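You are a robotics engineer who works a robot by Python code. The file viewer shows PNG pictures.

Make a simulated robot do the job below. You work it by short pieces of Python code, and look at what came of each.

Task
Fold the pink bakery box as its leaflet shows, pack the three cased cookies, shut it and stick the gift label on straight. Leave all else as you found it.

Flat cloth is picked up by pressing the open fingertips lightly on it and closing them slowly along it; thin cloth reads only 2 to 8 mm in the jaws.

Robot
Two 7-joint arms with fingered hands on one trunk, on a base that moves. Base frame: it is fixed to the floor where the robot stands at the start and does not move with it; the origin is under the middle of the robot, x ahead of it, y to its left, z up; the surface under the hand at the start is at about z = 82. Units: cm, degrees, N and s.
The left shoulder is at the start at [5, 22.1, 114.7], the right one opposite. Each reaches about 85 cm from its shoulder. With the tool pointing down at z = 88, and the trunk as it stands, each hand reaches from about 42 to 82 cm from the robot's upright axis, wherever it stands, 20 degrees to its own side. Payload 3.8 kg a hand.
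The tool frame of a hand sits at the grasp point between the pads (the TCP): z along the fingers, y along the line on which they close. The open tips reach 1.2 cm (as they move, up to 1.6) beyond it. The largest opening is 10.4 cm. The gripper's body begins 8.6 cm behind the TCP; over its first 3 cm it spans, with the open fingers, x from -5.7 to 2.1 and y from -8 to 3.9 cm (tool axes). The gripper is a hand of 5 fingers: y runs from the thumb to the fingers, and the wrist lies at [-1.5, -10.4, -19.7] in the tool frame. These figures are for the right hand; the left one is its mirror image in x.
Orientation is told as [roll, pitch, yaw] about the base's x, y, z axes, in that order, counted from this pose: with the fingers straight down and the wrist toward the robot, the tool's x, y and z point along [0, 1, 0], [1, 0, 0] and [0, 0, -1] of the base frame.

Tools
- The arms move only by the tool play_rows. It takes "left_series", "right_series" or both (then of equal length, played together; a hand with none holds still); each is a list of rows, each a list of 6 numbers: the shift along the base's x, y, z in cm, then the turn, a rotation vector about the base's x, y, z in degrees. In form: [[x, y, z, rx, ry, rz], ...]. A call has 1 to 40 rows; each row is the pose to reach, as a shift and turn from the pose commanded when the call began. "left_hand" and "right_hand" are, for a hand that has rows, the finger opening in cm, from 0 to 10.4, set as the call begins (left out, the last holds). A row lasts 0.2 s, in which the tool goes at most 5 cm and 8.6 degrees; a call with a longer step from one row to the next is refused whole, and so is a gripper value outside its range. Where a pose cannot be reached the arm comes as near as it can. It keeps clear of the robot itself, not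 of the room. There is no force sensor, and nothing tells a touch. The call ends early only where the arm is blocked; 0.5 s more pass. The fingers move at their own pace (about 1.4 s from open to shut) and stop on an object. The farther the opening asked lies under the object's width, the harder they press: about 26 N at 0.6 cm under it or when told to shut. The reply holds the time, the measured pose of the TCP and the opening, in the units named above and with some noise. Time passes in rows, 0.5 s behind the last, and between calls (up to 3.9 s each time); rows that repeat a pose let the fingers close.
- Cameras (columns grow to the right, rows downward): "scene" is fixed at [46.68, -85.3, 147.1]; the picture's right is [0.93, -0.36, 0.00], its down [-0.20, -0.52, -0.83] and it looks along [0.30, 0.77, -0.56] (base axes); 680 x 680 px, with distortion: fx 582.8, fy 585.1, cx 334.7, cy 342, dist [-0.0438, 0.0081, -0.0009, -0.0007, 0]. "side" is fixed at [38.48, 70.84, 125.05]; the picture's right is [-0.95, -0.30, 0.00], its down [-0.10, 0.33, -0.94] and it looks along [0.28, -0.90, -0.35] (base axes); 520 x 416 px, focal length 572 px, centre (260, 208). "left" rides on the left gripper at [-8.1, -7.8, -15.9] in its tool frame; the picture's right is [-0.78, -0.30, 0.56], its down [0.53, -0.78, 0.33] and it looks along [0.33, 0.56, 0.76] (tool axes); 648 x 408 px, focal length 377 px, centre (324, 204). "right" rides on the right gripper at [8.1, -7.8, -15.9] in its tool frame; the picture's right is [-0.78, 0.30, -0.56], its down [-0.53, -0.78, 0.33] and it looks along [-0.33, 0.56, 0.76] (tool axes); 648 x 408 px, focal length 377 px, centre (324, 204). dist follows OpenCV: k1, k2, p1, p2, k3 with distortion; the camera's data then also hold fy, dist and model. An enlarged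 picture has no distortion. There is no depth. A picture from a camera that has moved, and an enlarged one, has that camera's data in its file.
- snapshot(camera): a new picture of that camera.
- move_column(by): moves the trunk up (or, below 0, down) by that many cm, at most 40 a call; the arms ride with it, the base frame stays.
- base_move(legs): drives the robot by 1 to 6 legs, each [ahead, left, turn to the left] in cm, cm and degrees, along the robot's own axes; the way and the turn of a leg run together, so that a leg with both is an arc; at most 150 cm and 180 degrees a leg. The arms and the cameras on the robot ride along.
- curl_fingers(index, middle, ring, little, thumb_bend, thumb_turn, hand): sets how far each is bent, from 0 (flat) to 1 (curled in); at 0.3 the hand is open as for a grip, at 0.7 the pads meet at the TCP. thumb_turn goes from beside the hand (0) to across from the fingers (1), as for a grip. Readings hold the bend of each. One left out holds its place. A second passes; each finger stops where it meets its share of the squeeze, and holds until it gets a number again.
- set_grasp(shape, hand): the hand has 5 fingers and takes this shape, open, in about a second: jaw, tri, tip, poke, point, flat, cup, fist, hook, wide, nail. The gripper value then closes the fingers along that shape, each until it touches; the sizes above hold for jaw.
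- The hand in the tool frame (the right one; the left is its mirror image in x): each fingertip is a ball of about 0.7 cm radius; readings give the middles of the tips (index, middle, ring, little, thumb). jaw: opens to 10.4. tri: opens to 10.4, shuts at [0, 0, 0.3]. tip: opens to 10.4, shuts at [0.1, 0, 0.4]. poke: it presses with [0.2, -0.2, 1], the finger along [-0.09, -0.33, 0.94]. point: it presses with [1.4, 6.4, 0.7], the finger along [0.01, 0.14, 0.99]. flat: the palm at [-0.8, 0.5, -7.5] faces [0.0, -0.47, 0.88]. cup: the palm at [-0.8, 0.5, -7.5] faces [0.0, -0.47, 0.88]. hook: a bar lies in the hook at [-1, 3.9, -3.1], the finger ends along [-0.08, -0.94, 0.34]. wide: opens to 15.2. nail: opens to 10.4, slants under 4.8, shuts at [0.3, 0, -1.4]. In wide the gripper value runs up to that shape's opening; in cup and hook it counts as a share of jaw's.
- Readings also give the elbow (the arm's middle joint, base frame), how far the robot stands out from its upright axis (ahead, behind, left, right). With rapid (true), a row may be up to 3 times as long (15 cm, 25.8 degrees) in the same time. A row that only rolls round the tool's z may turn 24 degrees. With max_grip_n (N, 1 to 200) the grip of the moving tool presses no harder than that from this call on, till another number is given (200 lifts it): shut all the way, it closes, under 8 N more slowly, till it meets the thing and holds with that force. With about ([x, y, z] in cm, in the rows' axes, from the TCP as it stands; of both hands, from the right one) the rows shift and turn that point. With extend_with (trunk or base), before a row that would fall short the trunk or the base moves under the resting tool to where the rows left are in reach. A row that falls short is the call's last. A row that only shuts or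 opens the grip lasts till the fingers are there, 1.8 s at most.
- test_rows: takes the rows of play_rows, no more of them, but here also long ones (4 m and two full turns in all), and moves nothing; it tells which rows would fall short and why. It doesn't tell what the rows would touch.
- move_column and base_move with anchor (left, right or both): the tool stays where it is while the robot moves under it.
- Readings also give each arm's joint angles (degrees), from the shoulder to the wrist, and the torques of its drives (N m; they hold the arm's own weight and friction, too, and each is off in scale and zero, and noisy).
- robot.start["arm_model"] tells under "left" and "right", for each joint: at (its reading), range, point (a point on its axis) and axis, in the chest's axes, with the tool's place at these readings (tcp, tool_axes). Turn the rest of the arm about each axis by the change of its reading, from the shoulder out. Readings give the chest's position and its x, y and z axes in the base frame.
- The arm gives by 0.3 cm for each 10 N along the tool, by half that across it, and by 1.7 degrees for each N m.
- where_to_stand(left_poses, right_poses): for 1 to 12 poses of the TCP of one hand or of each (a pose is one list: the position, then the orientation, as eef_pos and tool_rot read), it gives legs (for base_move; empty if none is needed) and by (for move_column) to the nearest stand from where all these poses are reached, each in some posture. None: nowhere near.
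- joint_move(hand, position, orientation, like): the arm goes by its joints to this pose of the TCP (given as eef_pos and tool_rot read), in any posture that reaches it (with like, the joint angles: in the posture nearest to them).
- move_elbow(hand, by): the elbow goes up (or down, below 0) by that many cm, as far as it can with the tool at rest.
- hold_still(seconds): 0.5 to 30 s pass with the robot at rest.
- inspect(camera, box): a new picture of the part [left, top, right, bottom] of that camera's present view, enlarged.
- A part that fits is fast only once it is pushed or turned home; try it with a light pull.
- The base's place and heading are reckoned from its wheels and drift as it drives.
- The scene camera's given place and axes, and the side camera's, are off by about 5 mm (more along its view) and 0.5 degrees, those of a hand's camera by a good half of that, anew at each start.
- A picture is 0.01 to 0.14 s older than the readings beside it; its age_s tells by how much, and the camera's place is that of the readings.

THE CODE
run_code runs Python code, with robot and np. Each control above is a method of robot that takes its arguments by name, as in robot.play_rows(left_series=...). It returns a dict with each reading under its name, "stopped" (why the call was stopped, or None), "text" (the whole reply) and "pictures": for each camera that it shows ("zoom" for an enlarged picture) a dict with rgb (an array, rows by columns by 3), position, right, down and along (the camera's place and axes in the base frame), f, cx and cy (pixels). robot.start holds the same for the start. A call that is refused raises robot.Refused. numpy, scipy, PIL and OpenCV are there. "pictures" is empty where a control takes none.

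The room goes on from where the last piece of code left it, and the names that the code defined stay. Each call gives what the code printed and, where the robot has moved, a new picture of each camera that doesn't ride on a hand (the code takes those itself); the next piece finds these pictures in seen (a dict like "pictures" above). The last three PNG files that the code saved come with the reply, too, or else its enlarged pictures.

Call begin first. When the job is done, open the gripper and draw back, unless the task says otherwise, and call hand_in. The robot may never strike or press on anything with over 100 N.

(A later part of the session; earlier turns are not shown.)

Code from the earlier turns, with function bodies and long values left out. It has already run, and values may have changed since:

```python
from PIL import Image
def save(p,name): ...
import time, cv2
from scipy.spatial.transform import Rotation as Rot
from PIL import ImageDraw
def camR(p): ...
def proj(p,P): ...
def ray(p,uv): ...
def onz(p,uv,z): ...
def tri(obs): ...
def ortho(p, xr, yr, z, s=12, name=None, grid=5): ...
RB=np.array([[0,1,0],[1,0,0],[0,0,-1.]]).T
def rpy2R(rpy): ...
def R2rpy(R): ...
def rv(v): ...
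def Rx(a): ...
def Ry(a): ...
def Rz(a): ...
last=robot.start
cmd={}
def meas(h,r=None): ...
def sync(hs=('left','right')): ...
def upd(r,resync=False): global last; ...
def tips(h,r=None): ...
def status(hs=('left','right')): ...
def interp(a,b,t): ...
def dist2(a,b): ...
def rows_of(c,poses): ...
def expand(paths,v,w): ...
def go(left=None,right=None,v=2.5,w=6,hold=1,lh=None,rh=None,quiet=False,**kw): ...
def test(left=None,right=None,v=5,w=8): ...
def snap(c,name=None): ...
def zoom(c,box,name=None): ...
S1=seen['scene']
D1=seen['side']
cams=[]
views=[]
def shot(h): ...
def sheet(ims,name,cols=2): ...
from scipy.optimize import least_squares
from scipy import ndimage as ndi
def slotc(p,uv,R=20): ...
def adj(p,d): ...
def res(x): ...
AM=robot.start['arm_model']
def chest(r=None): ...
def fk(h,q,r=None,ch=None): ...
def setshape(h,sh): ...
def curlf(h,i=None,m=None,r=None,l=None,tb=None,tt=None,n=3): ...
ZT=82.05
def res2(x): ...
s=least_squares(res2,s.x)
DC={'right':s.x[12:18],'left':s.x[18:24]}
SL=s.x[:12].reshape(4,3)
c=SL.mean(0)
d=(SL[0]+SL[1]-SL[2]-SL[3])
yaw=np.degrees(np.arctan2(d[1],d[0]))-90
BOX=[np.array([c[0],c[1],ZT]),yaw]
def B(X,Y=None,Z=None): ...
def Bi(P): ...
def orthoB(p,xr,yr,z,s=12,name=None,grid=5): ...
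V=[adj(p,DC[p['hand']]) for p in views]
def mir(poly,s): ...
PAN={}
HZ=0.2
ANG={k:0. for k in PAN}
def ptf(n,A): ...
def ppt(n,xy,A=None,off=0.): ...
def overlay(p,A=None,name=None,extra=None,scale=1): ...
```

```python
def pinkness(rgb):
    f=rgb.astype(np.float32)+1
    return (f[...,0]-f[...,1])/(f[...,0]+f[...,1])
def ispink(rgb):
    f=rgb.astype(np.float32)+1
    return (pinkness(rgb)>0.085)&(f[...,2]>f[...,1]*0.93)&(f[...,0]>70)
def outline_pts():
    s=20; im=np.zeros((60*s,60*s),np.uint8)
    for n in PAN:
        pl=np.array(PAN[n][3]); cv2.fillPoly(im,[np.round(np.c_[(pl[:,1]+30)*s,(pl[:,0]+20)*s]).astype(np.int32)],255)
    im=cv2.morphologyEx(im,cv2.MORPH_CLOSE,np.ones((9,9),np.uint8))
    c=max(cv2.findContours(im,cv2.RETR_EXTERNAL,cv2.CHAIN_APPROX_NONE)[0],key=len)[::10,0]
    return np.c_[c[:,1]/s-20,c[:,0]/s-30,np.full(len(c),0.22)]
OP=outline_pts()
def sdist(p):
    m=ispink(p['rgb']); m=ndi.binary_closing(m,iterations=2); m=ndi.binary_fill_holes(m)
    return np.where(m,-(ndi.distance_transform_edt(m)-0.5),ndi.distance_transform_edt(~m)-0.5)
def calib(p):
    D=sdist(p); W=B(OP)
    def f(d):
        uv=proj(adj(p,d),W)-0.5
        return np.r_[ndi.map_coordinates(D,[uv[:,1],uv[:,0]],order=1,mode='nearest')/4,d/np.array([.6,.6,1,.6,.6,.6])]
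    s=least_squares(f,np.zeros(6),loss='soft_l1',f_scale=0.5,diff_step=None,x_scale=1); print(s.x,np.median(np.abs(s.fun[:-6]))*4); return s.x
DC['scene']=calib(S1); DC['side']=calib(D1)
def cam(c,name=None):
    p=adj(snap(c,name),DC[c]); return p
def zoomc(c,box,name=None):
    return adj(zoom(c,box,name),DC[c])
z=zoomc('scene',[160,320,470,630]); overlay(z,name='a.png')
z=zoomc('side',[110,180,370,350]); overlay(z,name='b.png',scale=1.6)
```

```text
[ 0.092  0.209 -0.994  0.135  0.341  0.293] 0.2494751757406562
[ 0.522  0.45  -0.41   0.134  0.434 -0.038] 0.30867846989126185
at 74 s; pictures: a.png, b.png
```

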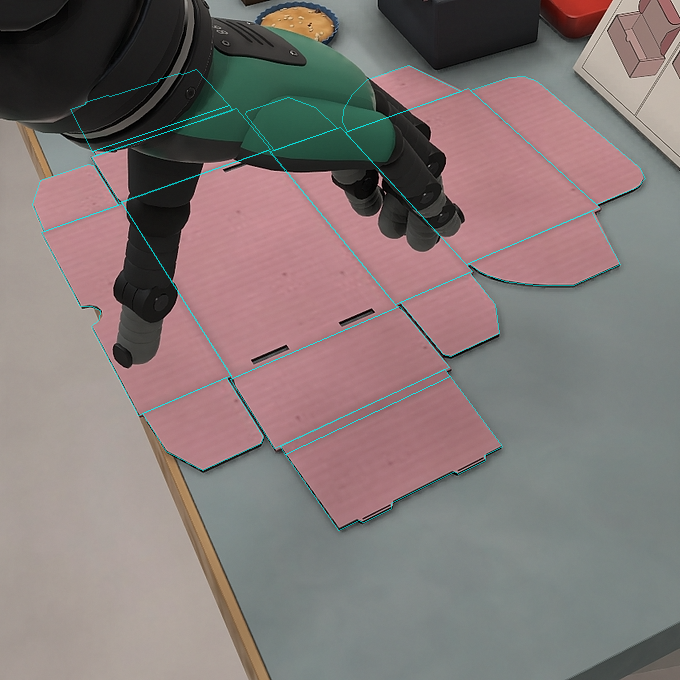

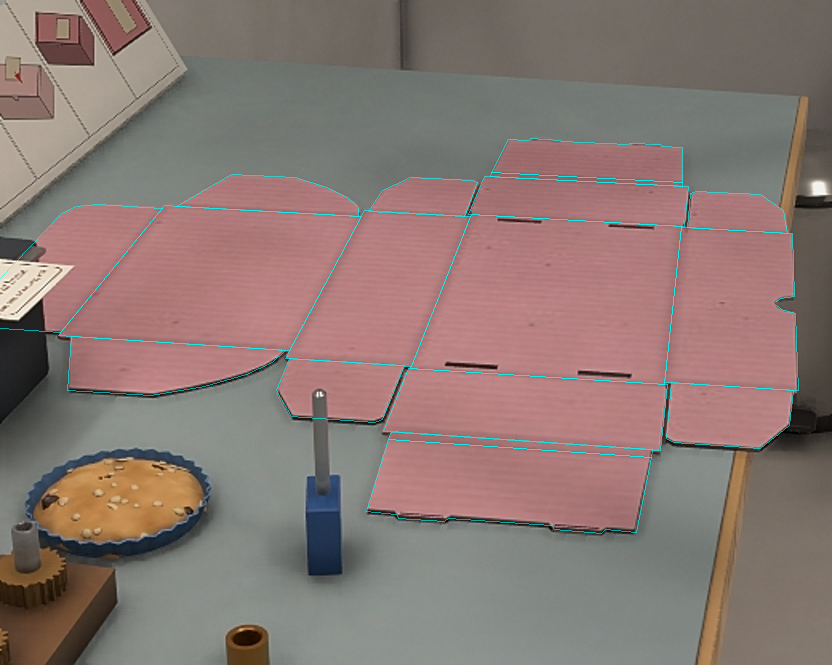

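```python
z,(pp,RR)=cams[4]
def tool_on(z,pp,RR,uv,x,off=None):
    o=(np.array(z['position'])-pp)@RR; v=ray(z,uv)@RR
    return o+v*((x-o[0])/v[:,0])[:,None]
print('little',tool_on(z,pp,RR,[(143,215),(125,292),(137,332),(150,352)],5.0))
print('index',tool_on(z,pp,RR,[(180,225),(173,272),(185,312),(197,338)],-0.7))
print('thumb',tool_on(z,pp,RR,[(283,190),(308,260),(343,310),(368,342)],-0.3))
print('palm under',tool_on(z,pp,RR,[(160,230),(220,212),(265,192),(330,175)],4))
print('palm top',tool_on(z,pp,RR,[(142,192),(170,155),(220,130),(262,105)],1.5))
print('wrist',tool_on(z,pp,RR,[(262,70),(345,157),(435,60),(300,10)],1.5))
th={}
for tt in (0,0.3,0.6,1.0):
    for tb in (0,0.3,0.6,1.0):
        curlf('left',0.0,0.0,0.0,0.0,tb,tt,n=4); th[(tt,tb)]=np.array(last['left_fingertips'][4])
```

```text
little [[ 5.     1.961 -8.741]
 [ 5.     3.192 -4.632]
 [ 5.     2.66  -2.534]
 [ 5.     1.998 -1.519]]
index [[-0.7    2.607 -6.544]
 [-0.7    3.15  -3.812]
 [-0.7    2.539 -1.531]
 [-0.7    1.881 -0.055]]
thumb [[-0.3   -3.416 -9.053]
 [-0.3   -4.746 -5.4  ]
 [-0.3   -6.658 -2.827]
 [-0.3   -8.034 -1.182]]
palm under [[  4.      1.572  -7.724]
 [  4.     -1.658  -8.918]
 [  4.     -3.988 -10.096]
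 [  4.     -7.198 -11.156]]
palm top [[  1.5     3.669  -8.86 ]
 [  1.5     1.992 -10.923]
 [  1.5    -0.774 -12.37 ]
 [  1.5    -3.007 -13.732]]
wrist [[  1.5    -3.039 -15.421]
 [  1.5    -7.209 -11.442]
 [  1.5   -11.44  -16.246]
 [  1.5    -4.975 -18.287]]
left [0.2, 0.01, 0.03, 0.01, 0.0, 0.04] [[-0.93, 7.11, -0.26], [1.08, 10.36, -1.76], [3.32, 9.48, -2.24], [5.36, 7.53, -3.57], [-10.63, -4.58, -8.97]]
left [0.0, 0.0, 0.0, 0.0, 0.29, 0.01] [[-1.19, 9.91, -2.77], [1.08, 10.61, -2.06], [3.26, 9.72, -2.43], [5.33, 7.51, -3.55], [-10.76, -2.86, -7.97]]
left [0.0, 0.0, 0.0, 0.0, 0.4, 0.1] [[-1.19, 9.91, -2.77], [1.08, 10.61, -2.06], [3.26, 9.72, -2.43], [5.33, 7.51, -3.55], [-9.67, 0.72, -7.1]]
left [0.0, 0.0, 0.0, 0.0, 0.98, 0.0] [[-1.19, 9.91, -2.77], [1.08, 10.61, -2.06], [3.26, 9.72, -2.43], [5.33, 7.51, -3.55], [-4.22, 4.42, -5.33]]
left [0.0, 0.0, 0.0, 0.01, 0.03, 0.28] [[-1.19, 9.91, -2.77], [1.08, 10.61, -2.06], [3.26, 9.72, -2.43], [5.33, 7.51, -3.55], [-9.31, -6.4, -5.08]]
left [0.0, 0.0, 0.0, 0.0, 0.29, 0.29] [[-1.19, 9.91, -2.77], [1.08, 10.61, -2.06], [3.26, 9.72, -2.43], [5.33, 7.51, -3.55], [-9.24, -4.73, -4.22]]
left [0.0, 0.0, 0.0, 0.0, 0.43, 0.28] [[-1.19, 9.91, -2.77], [1.08, 10.61, -2.06], [3.26, 9.72, -2.43], [5.33, 7.51, -3.55], [-8.23, -1.18, -3.18]]
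left [0.0, 0.0, 0.0, 0.0, 1.0, 0.05] [[-1.19, 9.91, -2.77], [1.08, 10.61, -2.06], [3.26, 9.72, -2.43], [5.33, 7.51, -3.55], [-3.78, 4.06, -4.89]]
left [0.0, 0.0, 0.0, 0.01, 0.1, 0.55] [[-1.19, 9.91, -2.77], [1.08, 10.61, -2.06], [3.26, 9.72, -2.43], [5.33, 7.51, -3.55], [-5.95, -7.29, -2.06]]
left [0.0, 0.0, 0.0, 0.01, 0.3, 0.6] [[-1.19, 9.91, -2.77], [1.08, 10.61, -2.06], [3.26, 9.72, -2.43], [5.33, 7.51, -3.55], [-5.94, -5.86, -1.37]]
left [0.0, 0.0, 0.0, 0.01, 0.32, 0.69] [[-1.19, 9.91, -2.77], [1.08, 10.61, -2.06], [3.26, 9.72, -2.43], [5.33, 7.51, -3.55], [-5.48, -3.73, -0.65]]
left [0.0, 0.0, 0.0, 0.0, 0.97, 0.06] [[-1.19, 9.91, -2.77], [1.08, 10.61, -2.06], [3.26, 9.72, -2.43], [5.33, 7.51, -3.55], [-3.88, 4.12, -4.79]]
left [0.0, 0.0, 0.0, 0.01, 0.05, 0.97] [[-1.19, 9.91, -2.77], [1.08, 10.61, -2.06], [3.26, 9.72, -2.43], [5.33, 7.51, -3.55], [-0.21, -7.89, -0.83]]
left [0.0, 0.0, 0.0, 0.01, 0.3, 0.99] [[-1.19, 9.91, -2.77], [1.08, 10.61, -2.06], [3.26, 9.72, -2.43], [5.33, 7.51, -3.55], [0.08, -5.98, 0.08]]
left [0.0, 0.0, 0.0, 0.01, 0.32, 1.0] [[-1.19, 9.91, -2.77], [1.08, 10.61, -2.06], [3.26, 9.72, -2.43], [5.33, 7.51, -3.55], [0.25, -3.58, 0.49]]
left [0.0, 0.0, 0.0, 0.0, 0.98, 0.04] [[-1.19, 9.91, -2.77], [1.08, 10.61, -2.06], [3.26, 9.72, -2.43], [5.33, 7.51, -3.55], [-3.81, 4.06, -4.81]]
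at 131 s; pictures: scene, side
```

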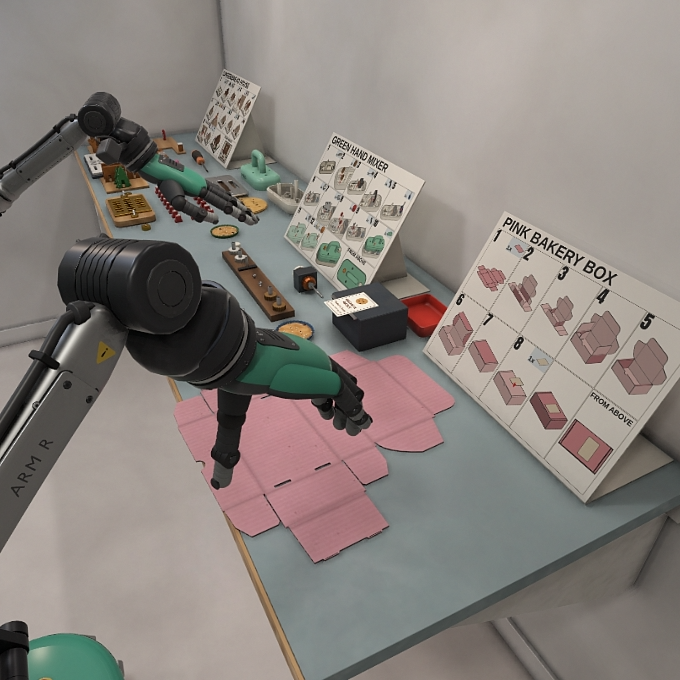

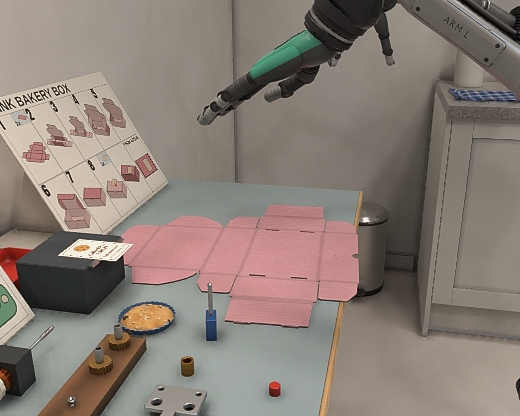

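```python
setshape('left','jaw')
go(left=([54,3,114],rpy2R([0,0,0])))
upd(robot.move_column(by=-13),True); print(last['chest position'],last['stands out'])
def BR(yaw=0,pitch=0,roll=0):
    # tool orientation in box frame: yaw about z, pitch>0 turns fingers toward the thumb side (wrist goes up/forward)
    return Rz(BOX[1]+yaw)@Ry(pitch)@Rx(roll)@RB
R=BR(75)
print(test(right=[(B(0,-2,12),R),(B(0,-2,1.3),R)]))
go(right=[(B(0,-2,12),R),(B(0,-2,2.2),R)])
print(Bi(tips('right')))
```

```text
left pos [ 54.04   3.09 113.92] rpy [ 0.  -0.3  0. ] err [ 0.04  0.09 -0.08] [-0.  -0.3 -0. ] w 9.7 q [ 40.  39. -14. 110.  42. -97.  20.]
[5.61, -27.4, 116.41] [59.1, 34.1, 49.1, 55.3]
every row is in reach
right fingertips at the last pose, as now bent (base frame): [[62.5, -14.1, 82.9], [64.2, -14.1, 82.8], [65.9, -14.3, 83.2], [67.4, -14.6, 85.1], [62.0, -25.8, 83.0]]
right pos [ 62.59 -19.64  83.91] rpy [-0.1  0.2 84.7] err [ 0.09  0.23 -0.34] [-0.2 -0.1  0.1] w 10.39 q [ 62.   9. -46.  62.  68. -73. -47.]
[[ 1.044  4.009  1.559]
 [ 2.647  3.695  1.451]
 [ 4.358  3.168  1.814]
 [ 5.736  2.643  3.717]
 [-1.425 -7.472  1.69 ]]
at 141 s; pictures: scene, side
```

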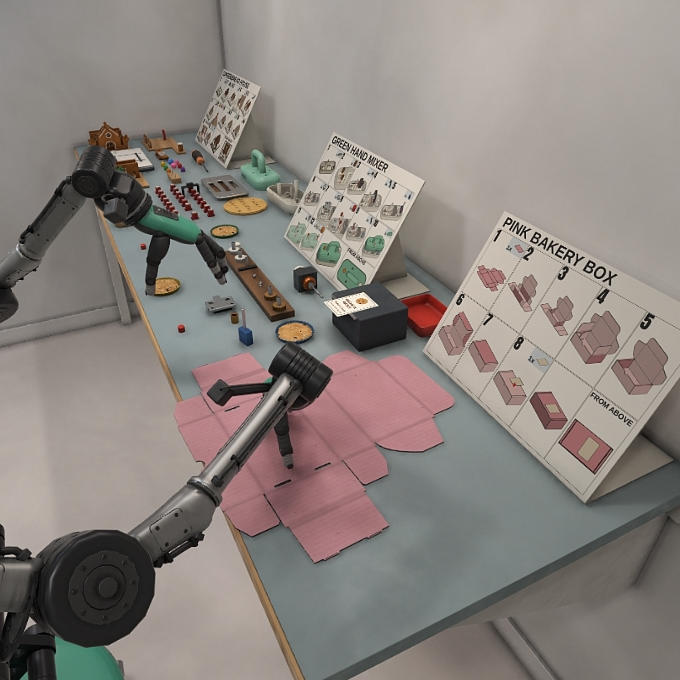

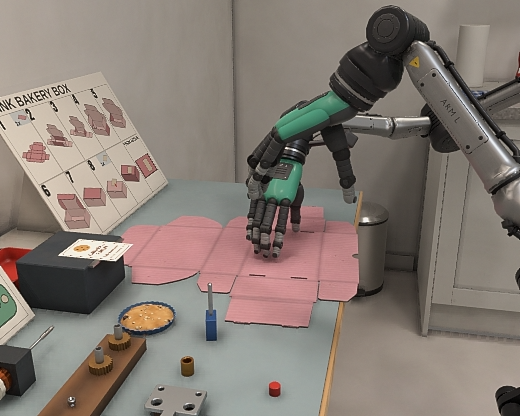

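```python
def jac(h,pt=None,r=None):
    r=r or last; p,R,pts,axs=fk(h,r[h+'_joint angles'],r); pt=p if pt is None else pt
    return np.cross(axs,(pt-pts)/100)
def tq(h,n=4):
    T=[]
    for k in range(n):
        upd(robot.hold_still(seconds=0.5)); T.append(last[h+'_joint torques'])
    return np.mean(T,0)
def force(h,T,T0,pt=None):
    J=jac(h,pt); w=1/np.array([1,1,.6,.5,.12,.1,.1])
    return -np.linalg.lstsq(J*w[:,None],(T-T0)*w,rcond=None)[0]
go(right=(B(0,-2,1.9),R),v=0.5); T0=tq('right'); print(T0)
for Z in (1.5,1.2,1.0):
    go(right=(B(0,-2,Z),R),v=0.5,quiet=True); T=tq('right',3); print(Z,Bi(meas('right')[0]),Bi(tips('right'))[:,2],force('right',T,T0))
```

```text
right pos [ 62.47 -19.76  83.69] rpy [-0.1  0.2 84.7] err [-0.03  0.11 -0.26] [-0.2 -0.1  0.1] w 10.39 q [ 61.   9. -46.  62.  68. -73. -47.]
[13.295 -2.025  5.287  7.135  0.508  0.637  0.087]
1.5 [ 0.106 -1.867  1.38 ] [1.118 1.014 1.38  3.285 1.169] [ 0.346 -0.209  3.072]
1.2 [ 0.06  -2.022  1.26 ] [1.048 0.938 1.317 3.222 0.998] [ 0.606 -0.563  6.412]
1.0 [ 0.035 -1.987  1.24 ] [1.049 0.939 1.317 3.222 0.957] [ 0.194 -0.946  8.929]
at 153 s; pictures: scene, side
```

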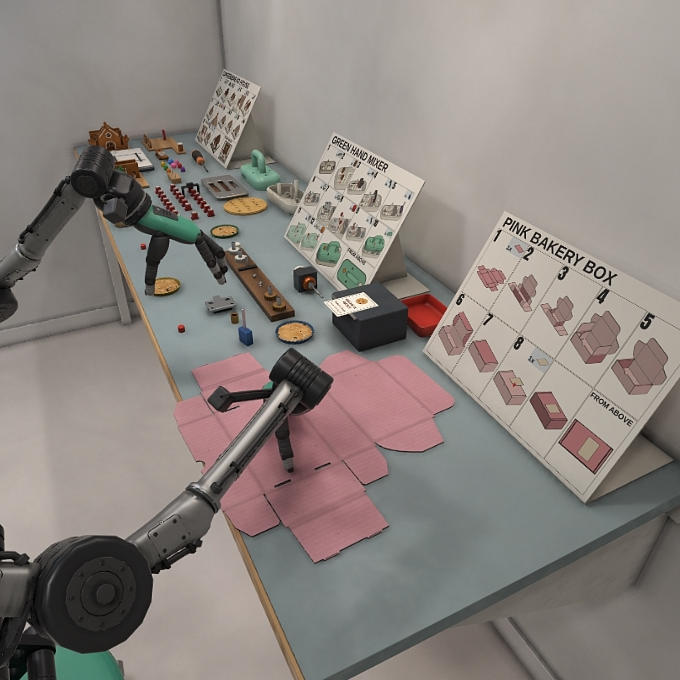

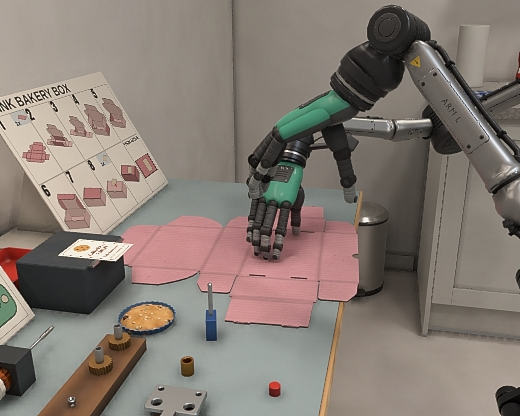

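```python
TE0=B(-11.65,0,0); TYAW=5.2
newc=TE0+Rz(TYAW)@np.array([10.3,-8,0])
print(newc)
go(right=(B(0,-2,1.15),R),v=0.5,quiet=True)
BOX=[newc,TYAW]
R=BR(75)
go(right=(B(0,-2,1.15),R),v=0.6,w=1,hold=3)
print(Bi(tips('right')))
p=cam('right'); overlay(p,name='a.png',scale=1.5)
overlay(zoomc('scene',[160,320,500,660]),name='b.png')
```

```text
[ 61.66  -26.877  82.05 ]
right pos [ 61.87 -28.79  83.4 ] rpy [ 0.  -0.4 80.5] err [0.03 0.08 0.2 ] [ 0.4 -0.1  0.3] w 10.27 q [ 55.  24. -43.  76.  71. -74. -45.]
[[ 0.928  3.881  1.111]
 [ 2.53   3.327  1.02 ]
 [ 4.246  3.05   1.361]
 [ 5.624  2.509  3.26 ]
 [-1.571 -7.735  1.068]]
at 160 s; pictures: scene, side, a.png, b.png
```

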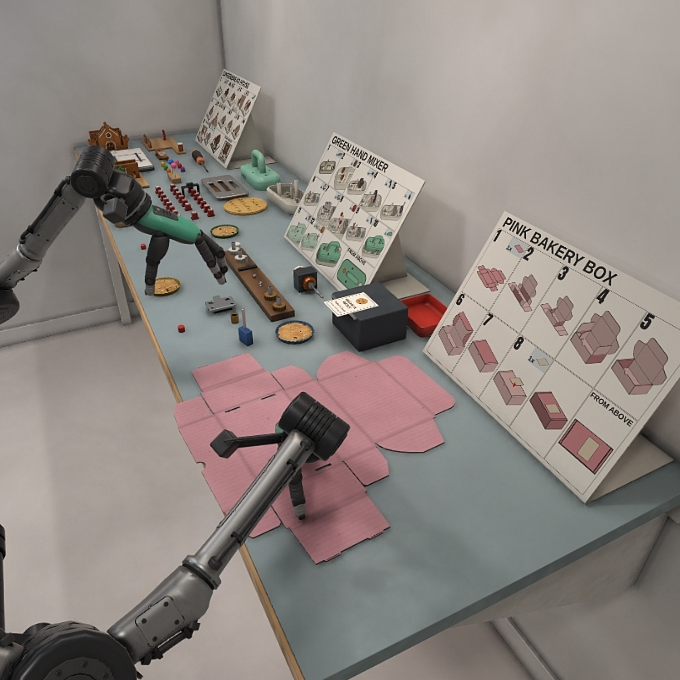

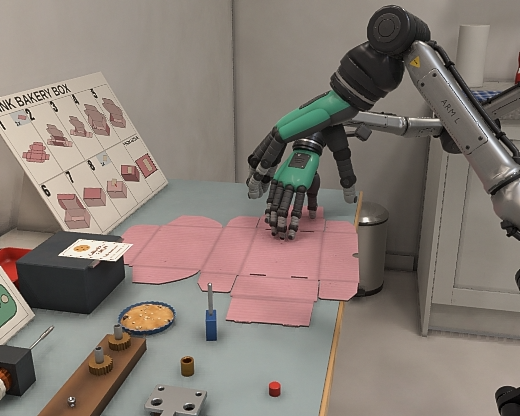

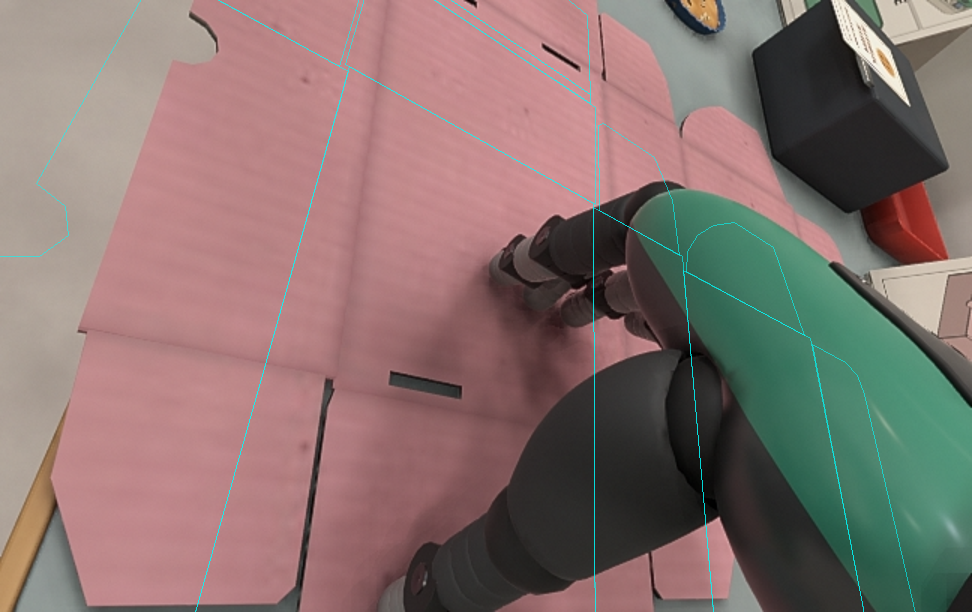

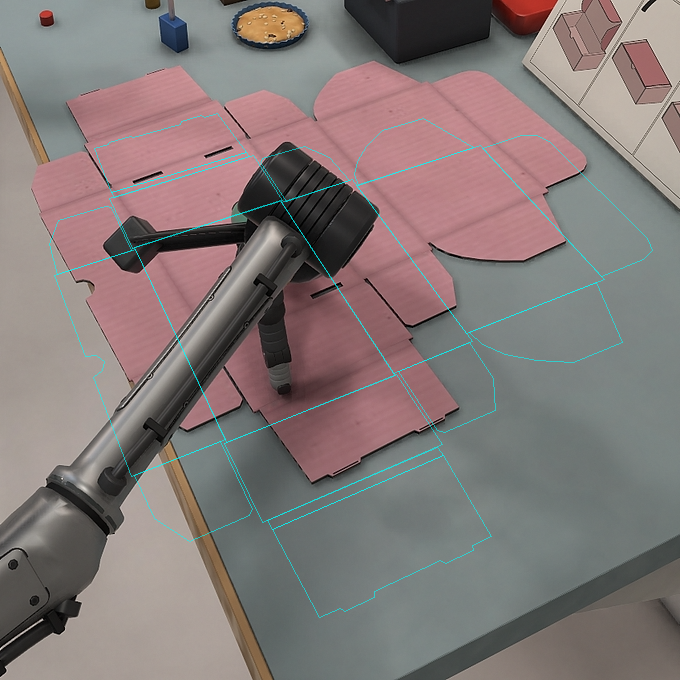

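```python
go(right=(B(0,-2,8),R))
BOX=[np.array([62.163,-17.897,ZT]),9.617]
from scipy.optimize import minimize
def robot_mask(p,r=None):
    r=r or last; H,W=p['rgb'].shape[:2]; m=np.zeros((H,W),np.uint8)
    for h in ('left','right'):
        _,_,pts,_=fk(h,r[h+'_joint angles'],r); P,R=meas(h,r); sx=1 if h=='right' else -1
        T=lambda v:P+R@(np.array(v,float)*[sx,1,1])
        segs=[(pts[1],pts[3],8),(pts[3],pts[5],6.0),(pts[5],T([-1.5,-6,-14.5]),6.0),(T([-1.5,-5,-13]),T([-1.8,1,-8.5]),4.6),(T([8.1,-7.8,-15.9]),T([0,-8,-17]),3.0)]
        tp=tips(h,r)
        for k,kn in enumerate([(1.1,2,-7),(-1.1,2.5,-6.6),(-3.2,2,-7),(-5,1,-8),(0.3,-3.4,-9)]): segs.append((T(kn),tp[k],1.7))
        for a,b,rad in segs:
            for t in np.linspace(0,1,12):
                X=a+(b-a)*t; dz=(X-np.array(p['position']))@np.array(p['along'])
                if dz<3: continue
                u,v=proj(p,X)[0]
                if abs(u)<1e4 and abs(v)<1e4: cv2.circle(m,(int(u),int(v)),int(min(rad*p['f']/dz,3000)),1,-1)
    return m>0
def prep(p,mask=True):
    pk=ispink(p['rgb']); f=p['rgb'].astype(float)
    bg=(~pk)&(f.max(2)>62)&(pinkness(p['rgb'])<0.06)
    if mask: bg&=~robot_mask(p)
    p['score']=(pk.astype(np.float32)-bg.astype(np.float32)); return p
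def render(p,A,pose):
    H,W=p['rgb'].shape[:2]; im=np.zeros((H,W),np.uint8); Rb=Rz(pose[2]); c=np.array([pose[0],pose[1],ZT])
    for n in PAN:
        uv=proj(p,c+ppt(n,PAN[n][3],A)@Rb.T)-0.5
        if np.abs(uv).max()>5000: continue
        cv2.fillPoly(im,[np.round(uv*16).astype(np.int32)],255,cv2.LINE_AA,4)
    return im
def fit(ps,names=(),pose=True,apply=True,step=8):
    global BOX
    x0=np.r_[[BOX[0][0],BOX[0][1],BOX[1]] if pose else [],[ANG[n] for n in names]]; k=3 if pose else 0
    def un(x):
        A=dict(ANG); A.update({n:x[k+i] for i,n in enumerate(names)})
        return A,(x[:3] if pose else [BOX[0][0],BOX[0][1],BOX[1]])
    def f(x):
        A,po=un(x); tot=0
        for p in ps:
            sc=(np.linalg.norm(BOX[0]-p['position'])/p['f'])**2
            tot-=float((render(p,A,po)*p['score']).sum())/255*sc
        return tot
    st=np.r_[[0.6,0.6,2] if pose else [],[step]*len(names)]
    x=x0
    for it in range(3):
        s=minimize(f,x,method='Nelder-Mead',options=dict(initial_simplex=np.vstack([x,x+np.diag(st*(1,-0.6,0.3)[it])]),xatol=0.03,fatol=0.02,maxfev=120*len(x))); x=s.x
    A,po=un(x); print('pose',np.round(po,2),{n:round(A[n],1) for n in names})
    if apply: ANG.update(A); BOX=[np.array([po[0],po[1],ZT]),po[2]]
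SB=[150,260,500,610]; DB=[110,130,390,354]
def look(hands=()):
    ps=[prep(zoomc('scene',SB)),prep(zoomc('side',DB))]
    for h in hands: ps.append(prep(cam(h)))
    return ps
def show(ps,name='a.png'):
    sheet([overlay(p) for p in ps],name)
t0=time.time(); ps=look(['right']); fit(ps); show(ps); print(time.time()-t0)
```

```text
right pos [ 61.73 -28.85  89.8 ] rpy [ 0.   0.4 80.3] err [-0.11  0.02 -0.25] [-0.4  0.1  0.1] w 10.4 q [ 60.  24. -41.  80.  72. -81. -40.]
pose [ 62.2  -18.06   9.68] {}
6.936392068862915
at 164 s; pictures: scene, side, a.png
```

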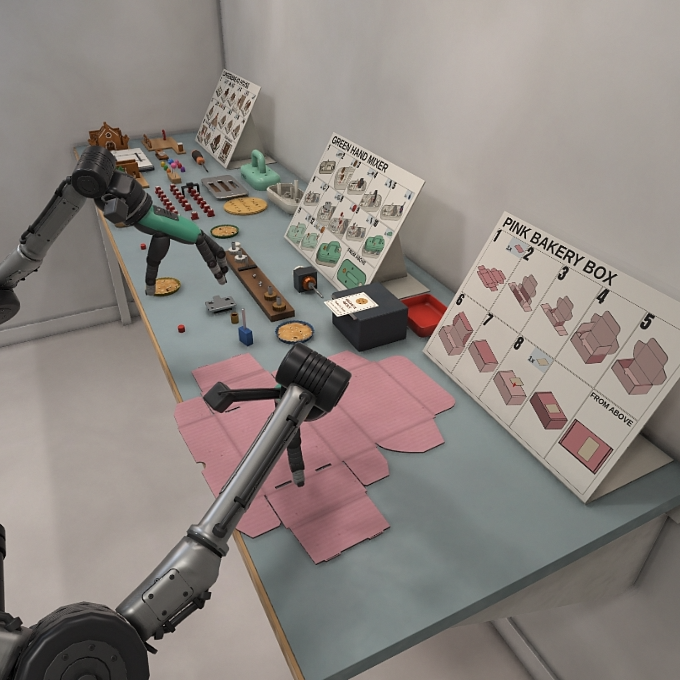

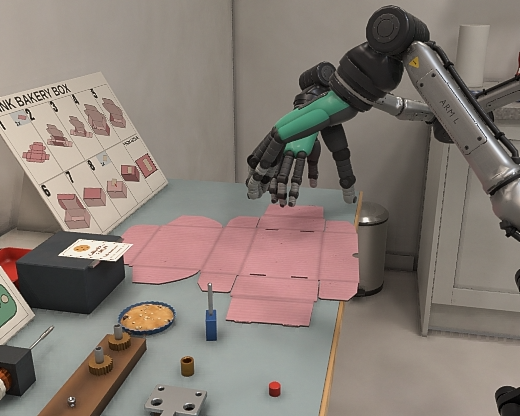

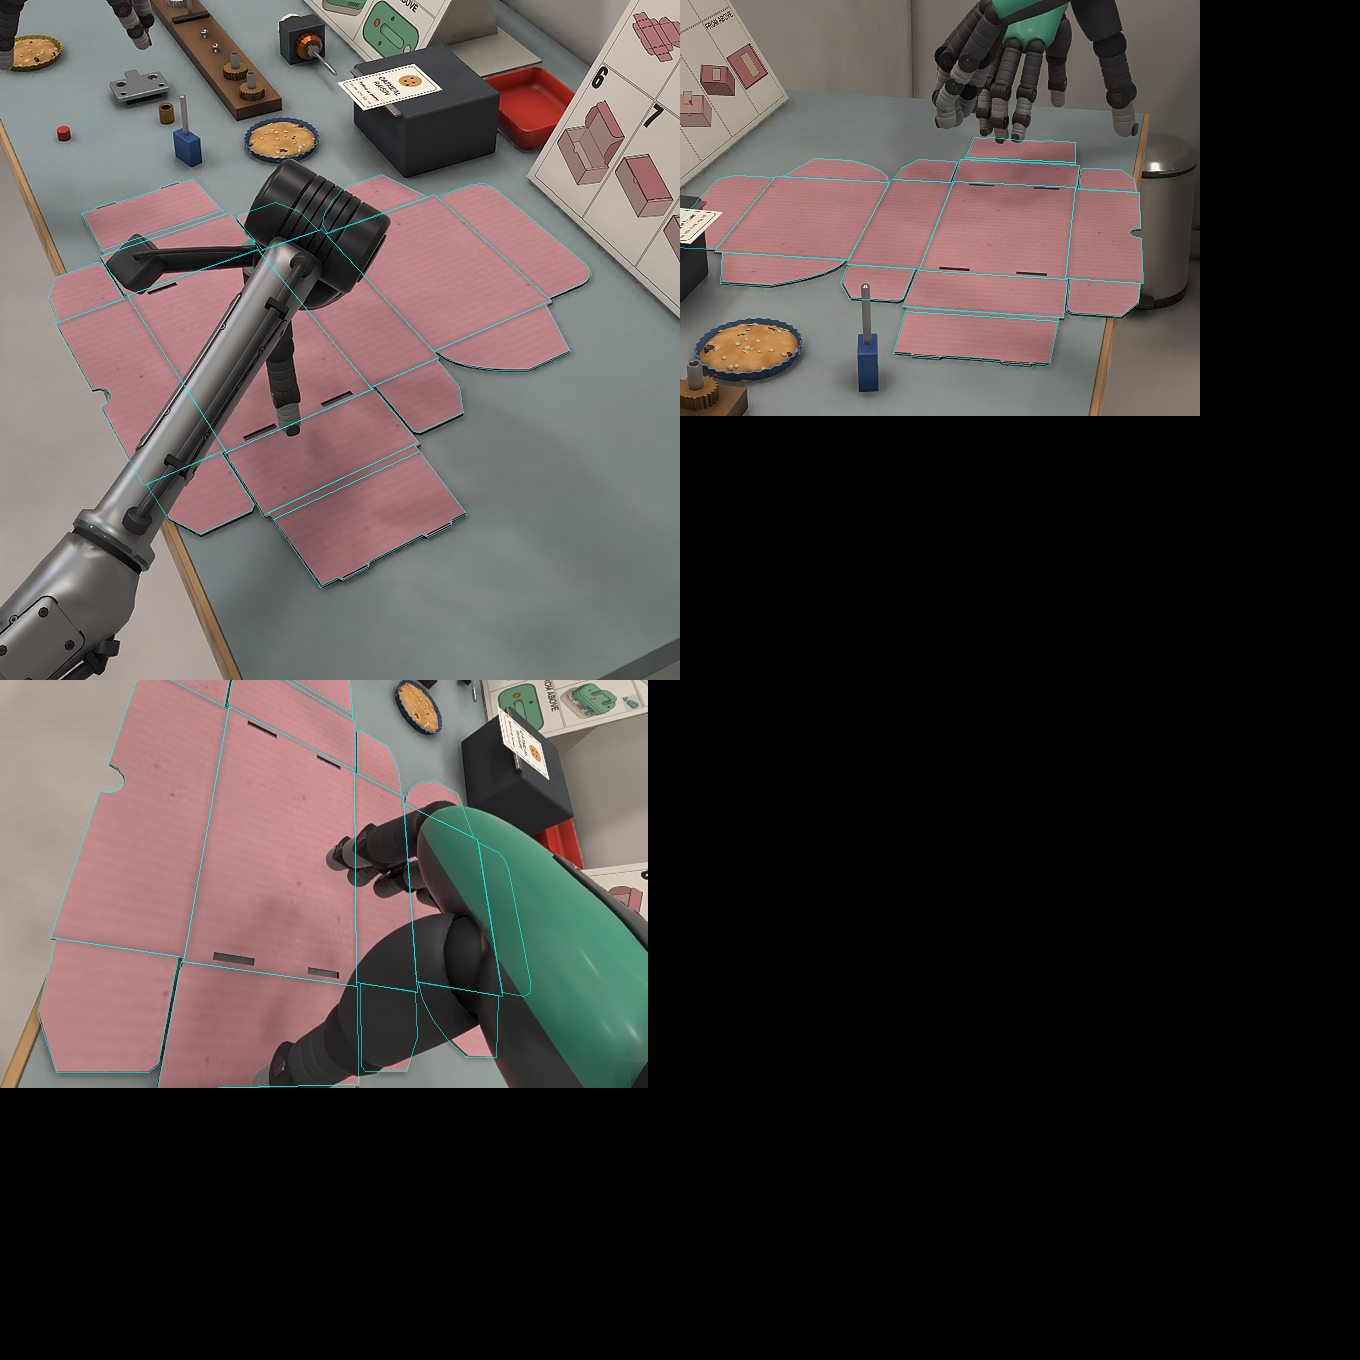

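```python
def show(ps,name='a.png',ov=True):
    ims=[overlay(p) if ov else Image.fromarray(p['rgb']) for p in ps]
    a=ims[0]; rest=ims[1:]
    W=a.width+(max(i.width for i in rest) if rest else 0)
    col1=[a]+rest[2:]; col2=rest[:2]
    H=max(sum(i.height for i in col1),sum(i.height for i in col2))
    out=Image.new('RGB',(W,H)); y=0
    for i in col1: out.paste(i,(0,y)); y+=i.height
    y=0
    for i in col2: out.paste(i,(a.width,y)); y+=i.height
    out.save(name)
def at(tool_pt,Pbox,R): return (B(Pbox)-R@np.array(tool_pt,float),R)
Rh=BR(82)
go(right=[(B(1.2,-2.5,6),Rh),(B(1.2,-2.5,2.2),Rh)],quiet=True); go(right=(B(1.2,-2.5,0.95),Rh),v=0.5)
print(Bi(tips('right')))
curlf('left',0,0,0,0,1.0,0.0,n=5)
MT=np.array(last['left_fingertips'][1])
def fw(th,r,Y=7.0,d=0.9):
    t=np.radians(th); P=np.array([-6.4-r*np.cos(t)-d*np.sin(t),Y,0.2+r*np.sin(t)-d*np.cos(t)])
    return at(MT,P,BR(-5,np.interp(th,[0,90,135,160],[-8,0,25,40])))
pre=[at(MT,[-16,7,10],BR(-5,-8)),at(MT,[-16,7,-1.8],BR(-5,-8)),at(MT,[-12.2,7,-1.8],BR(-5,-8))]
arc=[fw(t,np.interp(t,[0,15,45],[5.85,5.85,5.2])) for t in range(0,91,6)]
print(test(left=pre+arc))
```

```text
right pos [ 63.94 -20.25  83.42] rpy [-0.1 -0.6 91.2] err [0.14 0.08 0.42] [ 0.6 -0.1 -0.5] w 10.32 q [ 65.   6. -46.  52.  72. -76. -59.]
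[[ 1.611  3.421  1.15 ]
 [ 3.291  3.162  1.013]
 [ 4.998  2.954  1.406]
 [ 6.422  2.559  3.307]
 [ 0.385 -8.397  1.067]]
left [0.0, 0.0, 0.0, 0.0, 0.97, 0.0] [[-1.22, 9.69, -2.47], [1.12, 10.55, -1.97], [3.25, 9.8, -2.41], [5.23, 7.59, -3.59], [-4.0, 4.39, -5.37]]
left hand would fall short: row 4, 5, 6, 7, 8, 9, 10, 11, 12 (row 4: joint 4 at its end (1 is at the shoulder); short by 4.6 cm and 2.0 degrees; another posture of the arm reaches the last pose; with extend_with the robot looks for a place from which the rows are in reach)
left fingertips at the last pose, as now bent (base frame): [[53.2, -14.9, 87.7], [53.9, -12.5, 87.2], [53.0, -10.4, 87.6], [50.6, -8.5, 88.8], [48.2, -18.1, 90.5]]
at 175 s; pictures: scene, side
```

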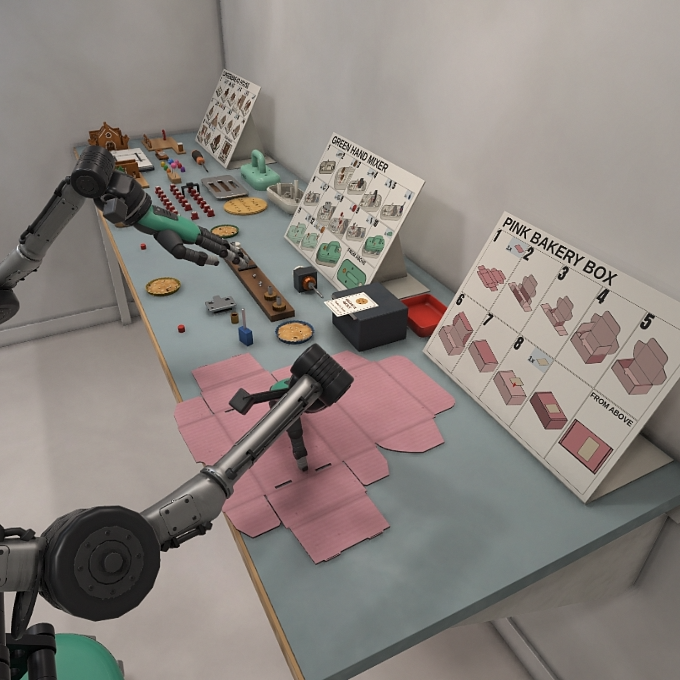

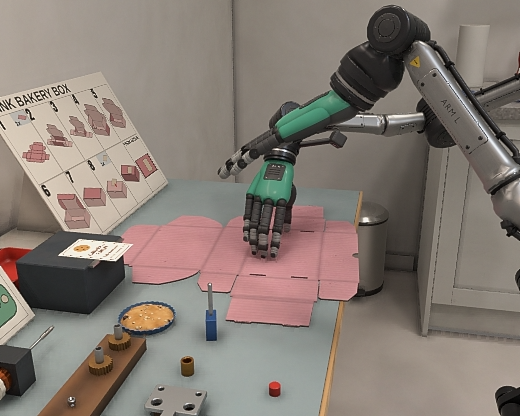

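```python
def fw(th,r,Y=6.5,d=0.9,yaw=-20):
    t=np.radians(th); P=np.array([-6.4-r*np.cos(t)-d*np.sin(t),Y,0.2+r*np.sin(t)-d*np.cos(t)])
    return at(MT,P,BR(yaw,np.interp(th,[0,90,135,160],[0,5,25,40])))
R=BR(-20,0)
pre=[at(MT,[-8,12,12],R),at(MT,[-11,8,5],R),at(MT,[-14.4,6.5,2],R),at(MT,[-14.4,6.5,-1.8],R),at(MT,[-12.4,6.5,-1.8],R)]
arc=[fw(t,np.interp(t,[0,15,45],[5.95,5.95,5.2])) for t in range(0,91,6)]
print(test(left=pre+arc))
```

```text
left hand would fall short: row 4, 5, 6, 7, 8 (row 4: joint 4 at its end (1 is at the shoulder); short by 1.1 cm and 1.0 degrees; another posture of the arm reaches the last pose; with extend_with the robot looks for a place from which the rows are in reach)
left fingertips at the last pose, as now bent (base frame): [[52.8, -15.1, 87.8], [54.0, -13.0, 87.2], [53.7, -10.7, 87.7], [52.0, -8.4, 89.1], [47.3, -17.0, 91.0]]
at 175 s; pictures: scene, side
```

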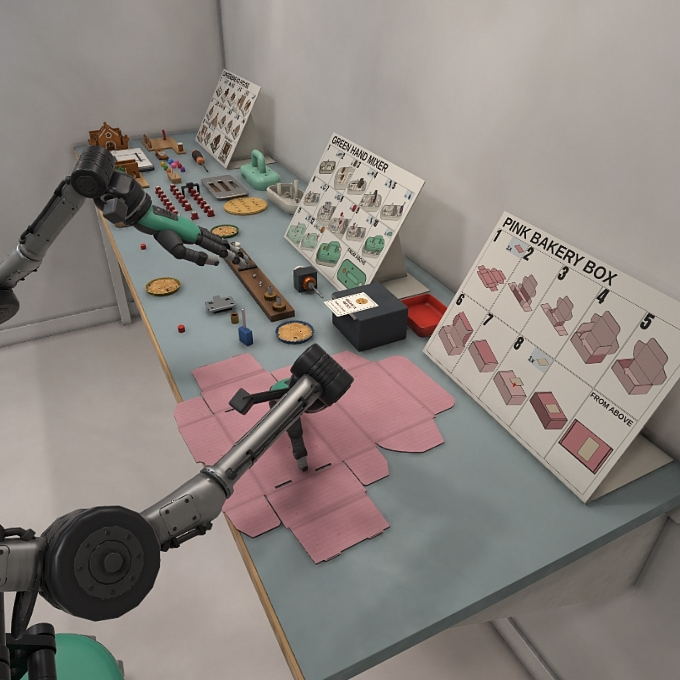

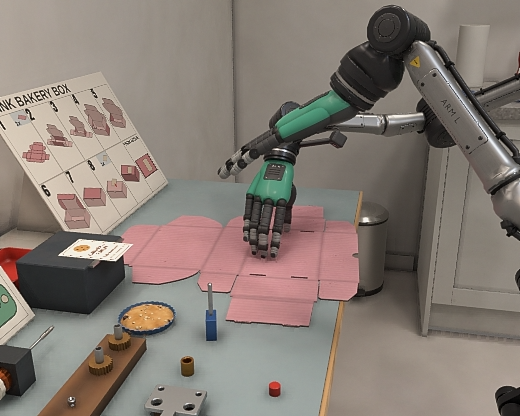

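```python
for q4 in (10,30,40,60,90,120,135,144):
    q=list(AM['left']['at']); q[3]=q4; _,_,pts,_=fk('left',q); print(q4,np.linalg.norm(pts[5]-pts[1]).round(1),end='; ')
go(right=(B(1.2,-2.5,3),Rh),v=1,quiet=True)
upd(robot.move_column(by=6,anchor='right'),True); print(last['chest position'])
Rh=BR(78)
go(right=(B(1.3,-3,2.2),Rh),v=1,quiet=True); go(right=(B(1.3,-3,0.95),Rh),v=0.5)
print(Bi(tips('right')))
print(test(left=pre+arc))
```

```text
10 62.3; 30 61.4; 40 60.3; 60 56.7; 90 48.1; 120 36.3; 135 29.4; 144 25.0; [4.18, -27.45, 122.01]
right pos [ 63.97 -20.87  83.39] rpy [-0.1 -0.7 88.1] err [-0.01 -0.07  0.39] [ 0.7 -0.1  0.4] w 10.38 q [ 63.   1. -47.  35.  74. -67. -68.]
[[ 1.853  2.782  1.13 ]
 [ 3.578  2.431  1.003]
 [ 5.21   2.132  1.387]
 [ 6.61   1.658  3.287]
 [-0.01  -8.952  1.026]]
every row is in reach
left fingertips at the last pose, as now bent (base frame): [[52.7, -15.1, 88.1], [53.9, -13.0, 87.5], [53.6, -10.6, 88.0], [51.9, -8.3, 89.4], [47.2, -17.1, 91.4]]
at 180 s; pictures: scene, side
```

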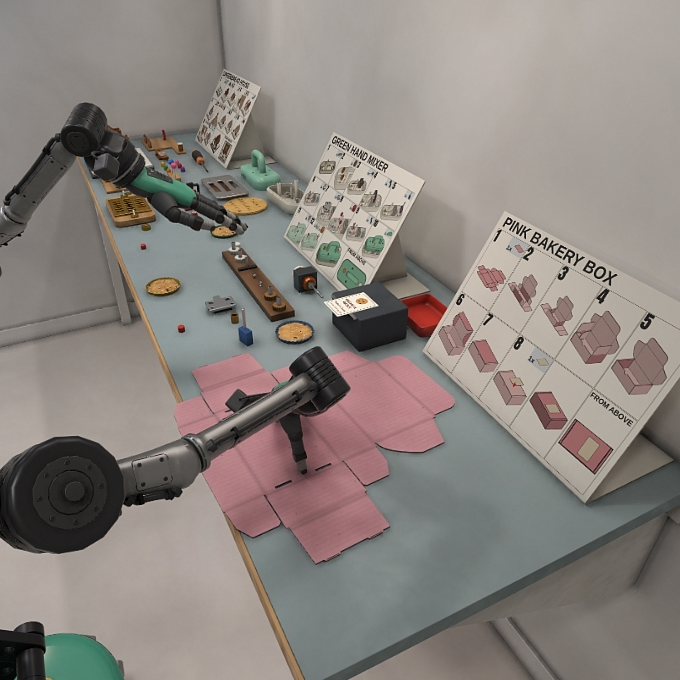

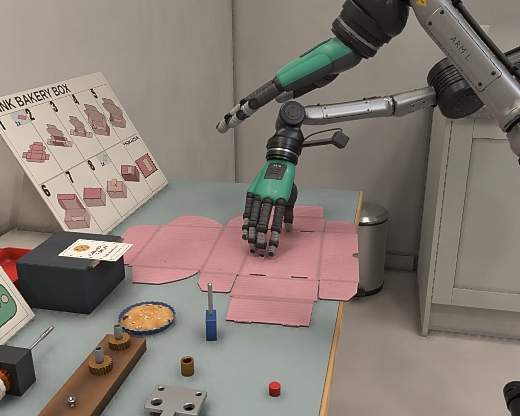

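```python
go(left=pre[:3],quiet=True); go(left=pre[3:],v=1)
print(Bi(tips('left')))
go(left=arc[:9],v=0.8)
print(Bi(tips('left')))
ANG['F']=48
ps=look(['right']); fit(ps,['F']); show(ps)
```

```text
left pos [ 38.23 -13.04  78.47] rpy [  0.1   0.4 -10.1] err [-0.07 -0.09  0.19] [0.2 0.4 0.2] w 5.14 q [ -6.  38. -33. 128.   4. -65.  35.]
[[-14.06    4.545  -1.18 ]
 [-12.401   6.479  -1.742]
 [-12.499   8.681  -1.263]
 [-13.847  11.321  -0.034]
 [-19.947   3.628   1.692]]
left pos [ 39.73 -12.7   84.08] rpy [ -0.2   3.1 -10. ] err [-0.32 -0.07  0.04] [-0.1  0.5  0.3] w 5.13 q [  1.  36. -31. 132.  13. -78.  32.]
[[-12.415   4.621   3.977]
 [-11.029   6.915   3.087]
 [-10.851   9.434   3.656]
 [-12.161  11.384   5.186]
 [-18.166   3.736   7.128]]
pose [ 62.82 -17.68   6.85] {'F': np.float64(34.8)}
at 189 s; pictures: scene, side, a.png
```

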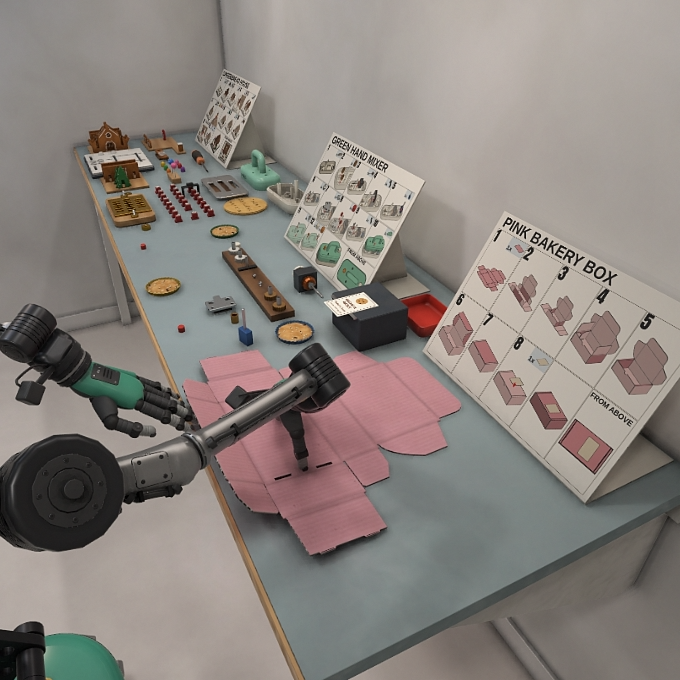

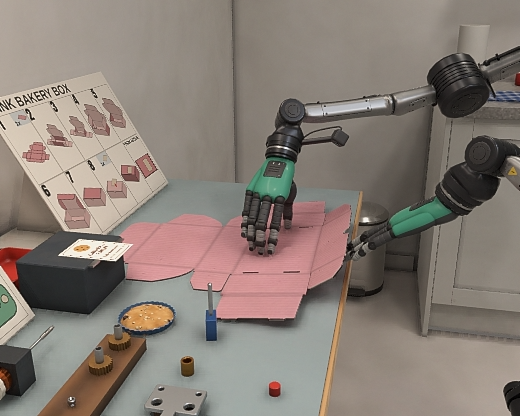

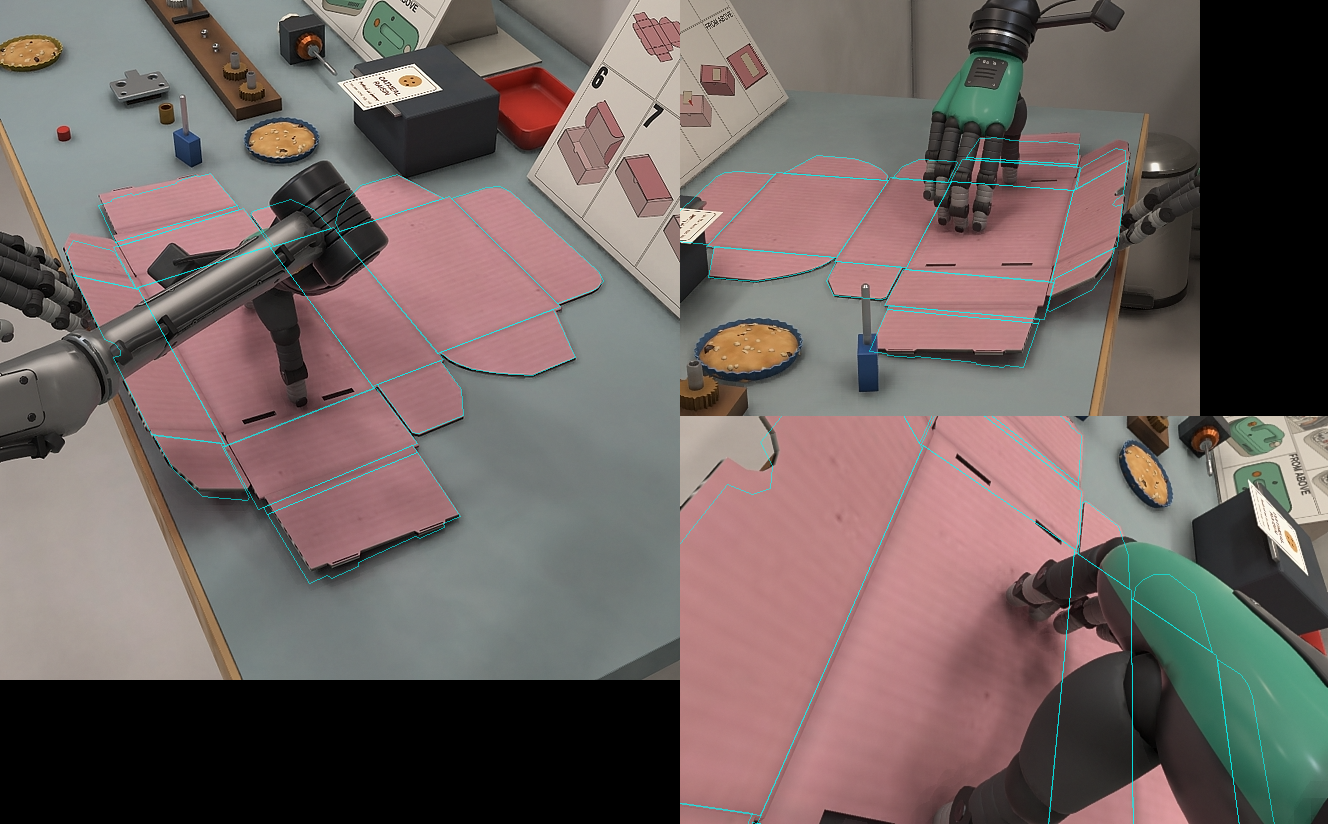

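```python
LOG=[]
def upd(r,resync=False):
    global last
    if 'left_eef_pos' in r:
        last=r; LOG.append({k:v for k,v in r.items() if k not in('pictures','text')})
    if r.get('stopped'): print('STOPPED:',r['stopped'])
    if resync: sync()
    return r
TL=tq('left',3); TR=np.mean([l['right_joint torques'] for l in LOG[-3:]],0); rL=last
print(Bi(tips('right')),last['right_fingertips'],last['left_fingertips'],last['left_bend'])
zoom('side',[250,190,380,300],'b.png')
p,R=cmd['left']; go(left=(p+Rz(BOX[1])@np.array([-3.5,0,-2.0]),R),v=0.7)
TL2=tq('left',3); TR2=np.mean([l['right_joint torques'] for l in LOG[-3:]],0)
print('right change',force('right',TR,TR2)); print('left',force('left',TL,TL2,tips('left',rL)[1]),TL,TL2)
print(Bi(tips('right')),last['right_fingertips'],last['left_fingertips'])
ANG['F']=15
ps=look(['right']); fit(ps,['F']); show(ps)
```

```text
[[ 1.173  2.781  1.506]
 [ 2.834  2.591  1.471]
 [ 4.555  2.286  1.786]
 [ 5.962  1.879  3.697]
 [-0.134 -8.727  1.549]] [[0.61, 5.84, 0.28], [-1.06, 5.91, 0.33], [-2.81, 5.88, 0.03], [-4.28, 5.72, -1.87], [0.11, -5.73, 0.1]] [[-1.22, 9.69, -2.47], [1.1, 10.85, -2.06], [3.29, 9.76, -2.38], [5.23, 7.59, -3.59], [-4.0, 4.43, -5.27]] [0.0, 0.0, 0.0, 0.0, 0.97, 0.0]
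left pos [ 36.49 -12.91  82.17] rpy [  0.1   2.6 -10. ] err [-0.08  0.13  0.13] [ 0.1 -0.1  0.3] w 5.22 q [ -6.  39. -31. 136.   7. -73.  34.]
right change [1.149 1.017 4.   ]
left [-4.136  0.6   -0.583] [ 7.213  1.677  4.557  8.407 -0.81   1.497  0.117] [ 3.363  2.21   3.017  7.94  -0.433  0.837  0.087]
[[ 1.066  2.563  1.067]
 [ 2.74   2.382  0.91 ]
 [ 4.448  2.067  1.341]
 [ 5.859  1.66   3.25 ]
 [-0.166 -9.118  1.038]] [[0.61, 5.84, 0.28], [-1.07, 5.92, 0.45], [-2.81, 5.88, 0.03], [-4.28, 5.72, -1.87], [0.01, -5.89, 0.17]] [[-1.22, 9.69, -2.47], [1.04, 10.57, -1.95], [3.13, 9.69, -2.4], [5.23, 7.59, -3.59], [-3.93, 4.42, -5.33]]
pose [ 62.81 -17.78   6.77] {'F': np.float64(14.7)}
at 196 s; pictures: scene, side, b.png, a.png
```

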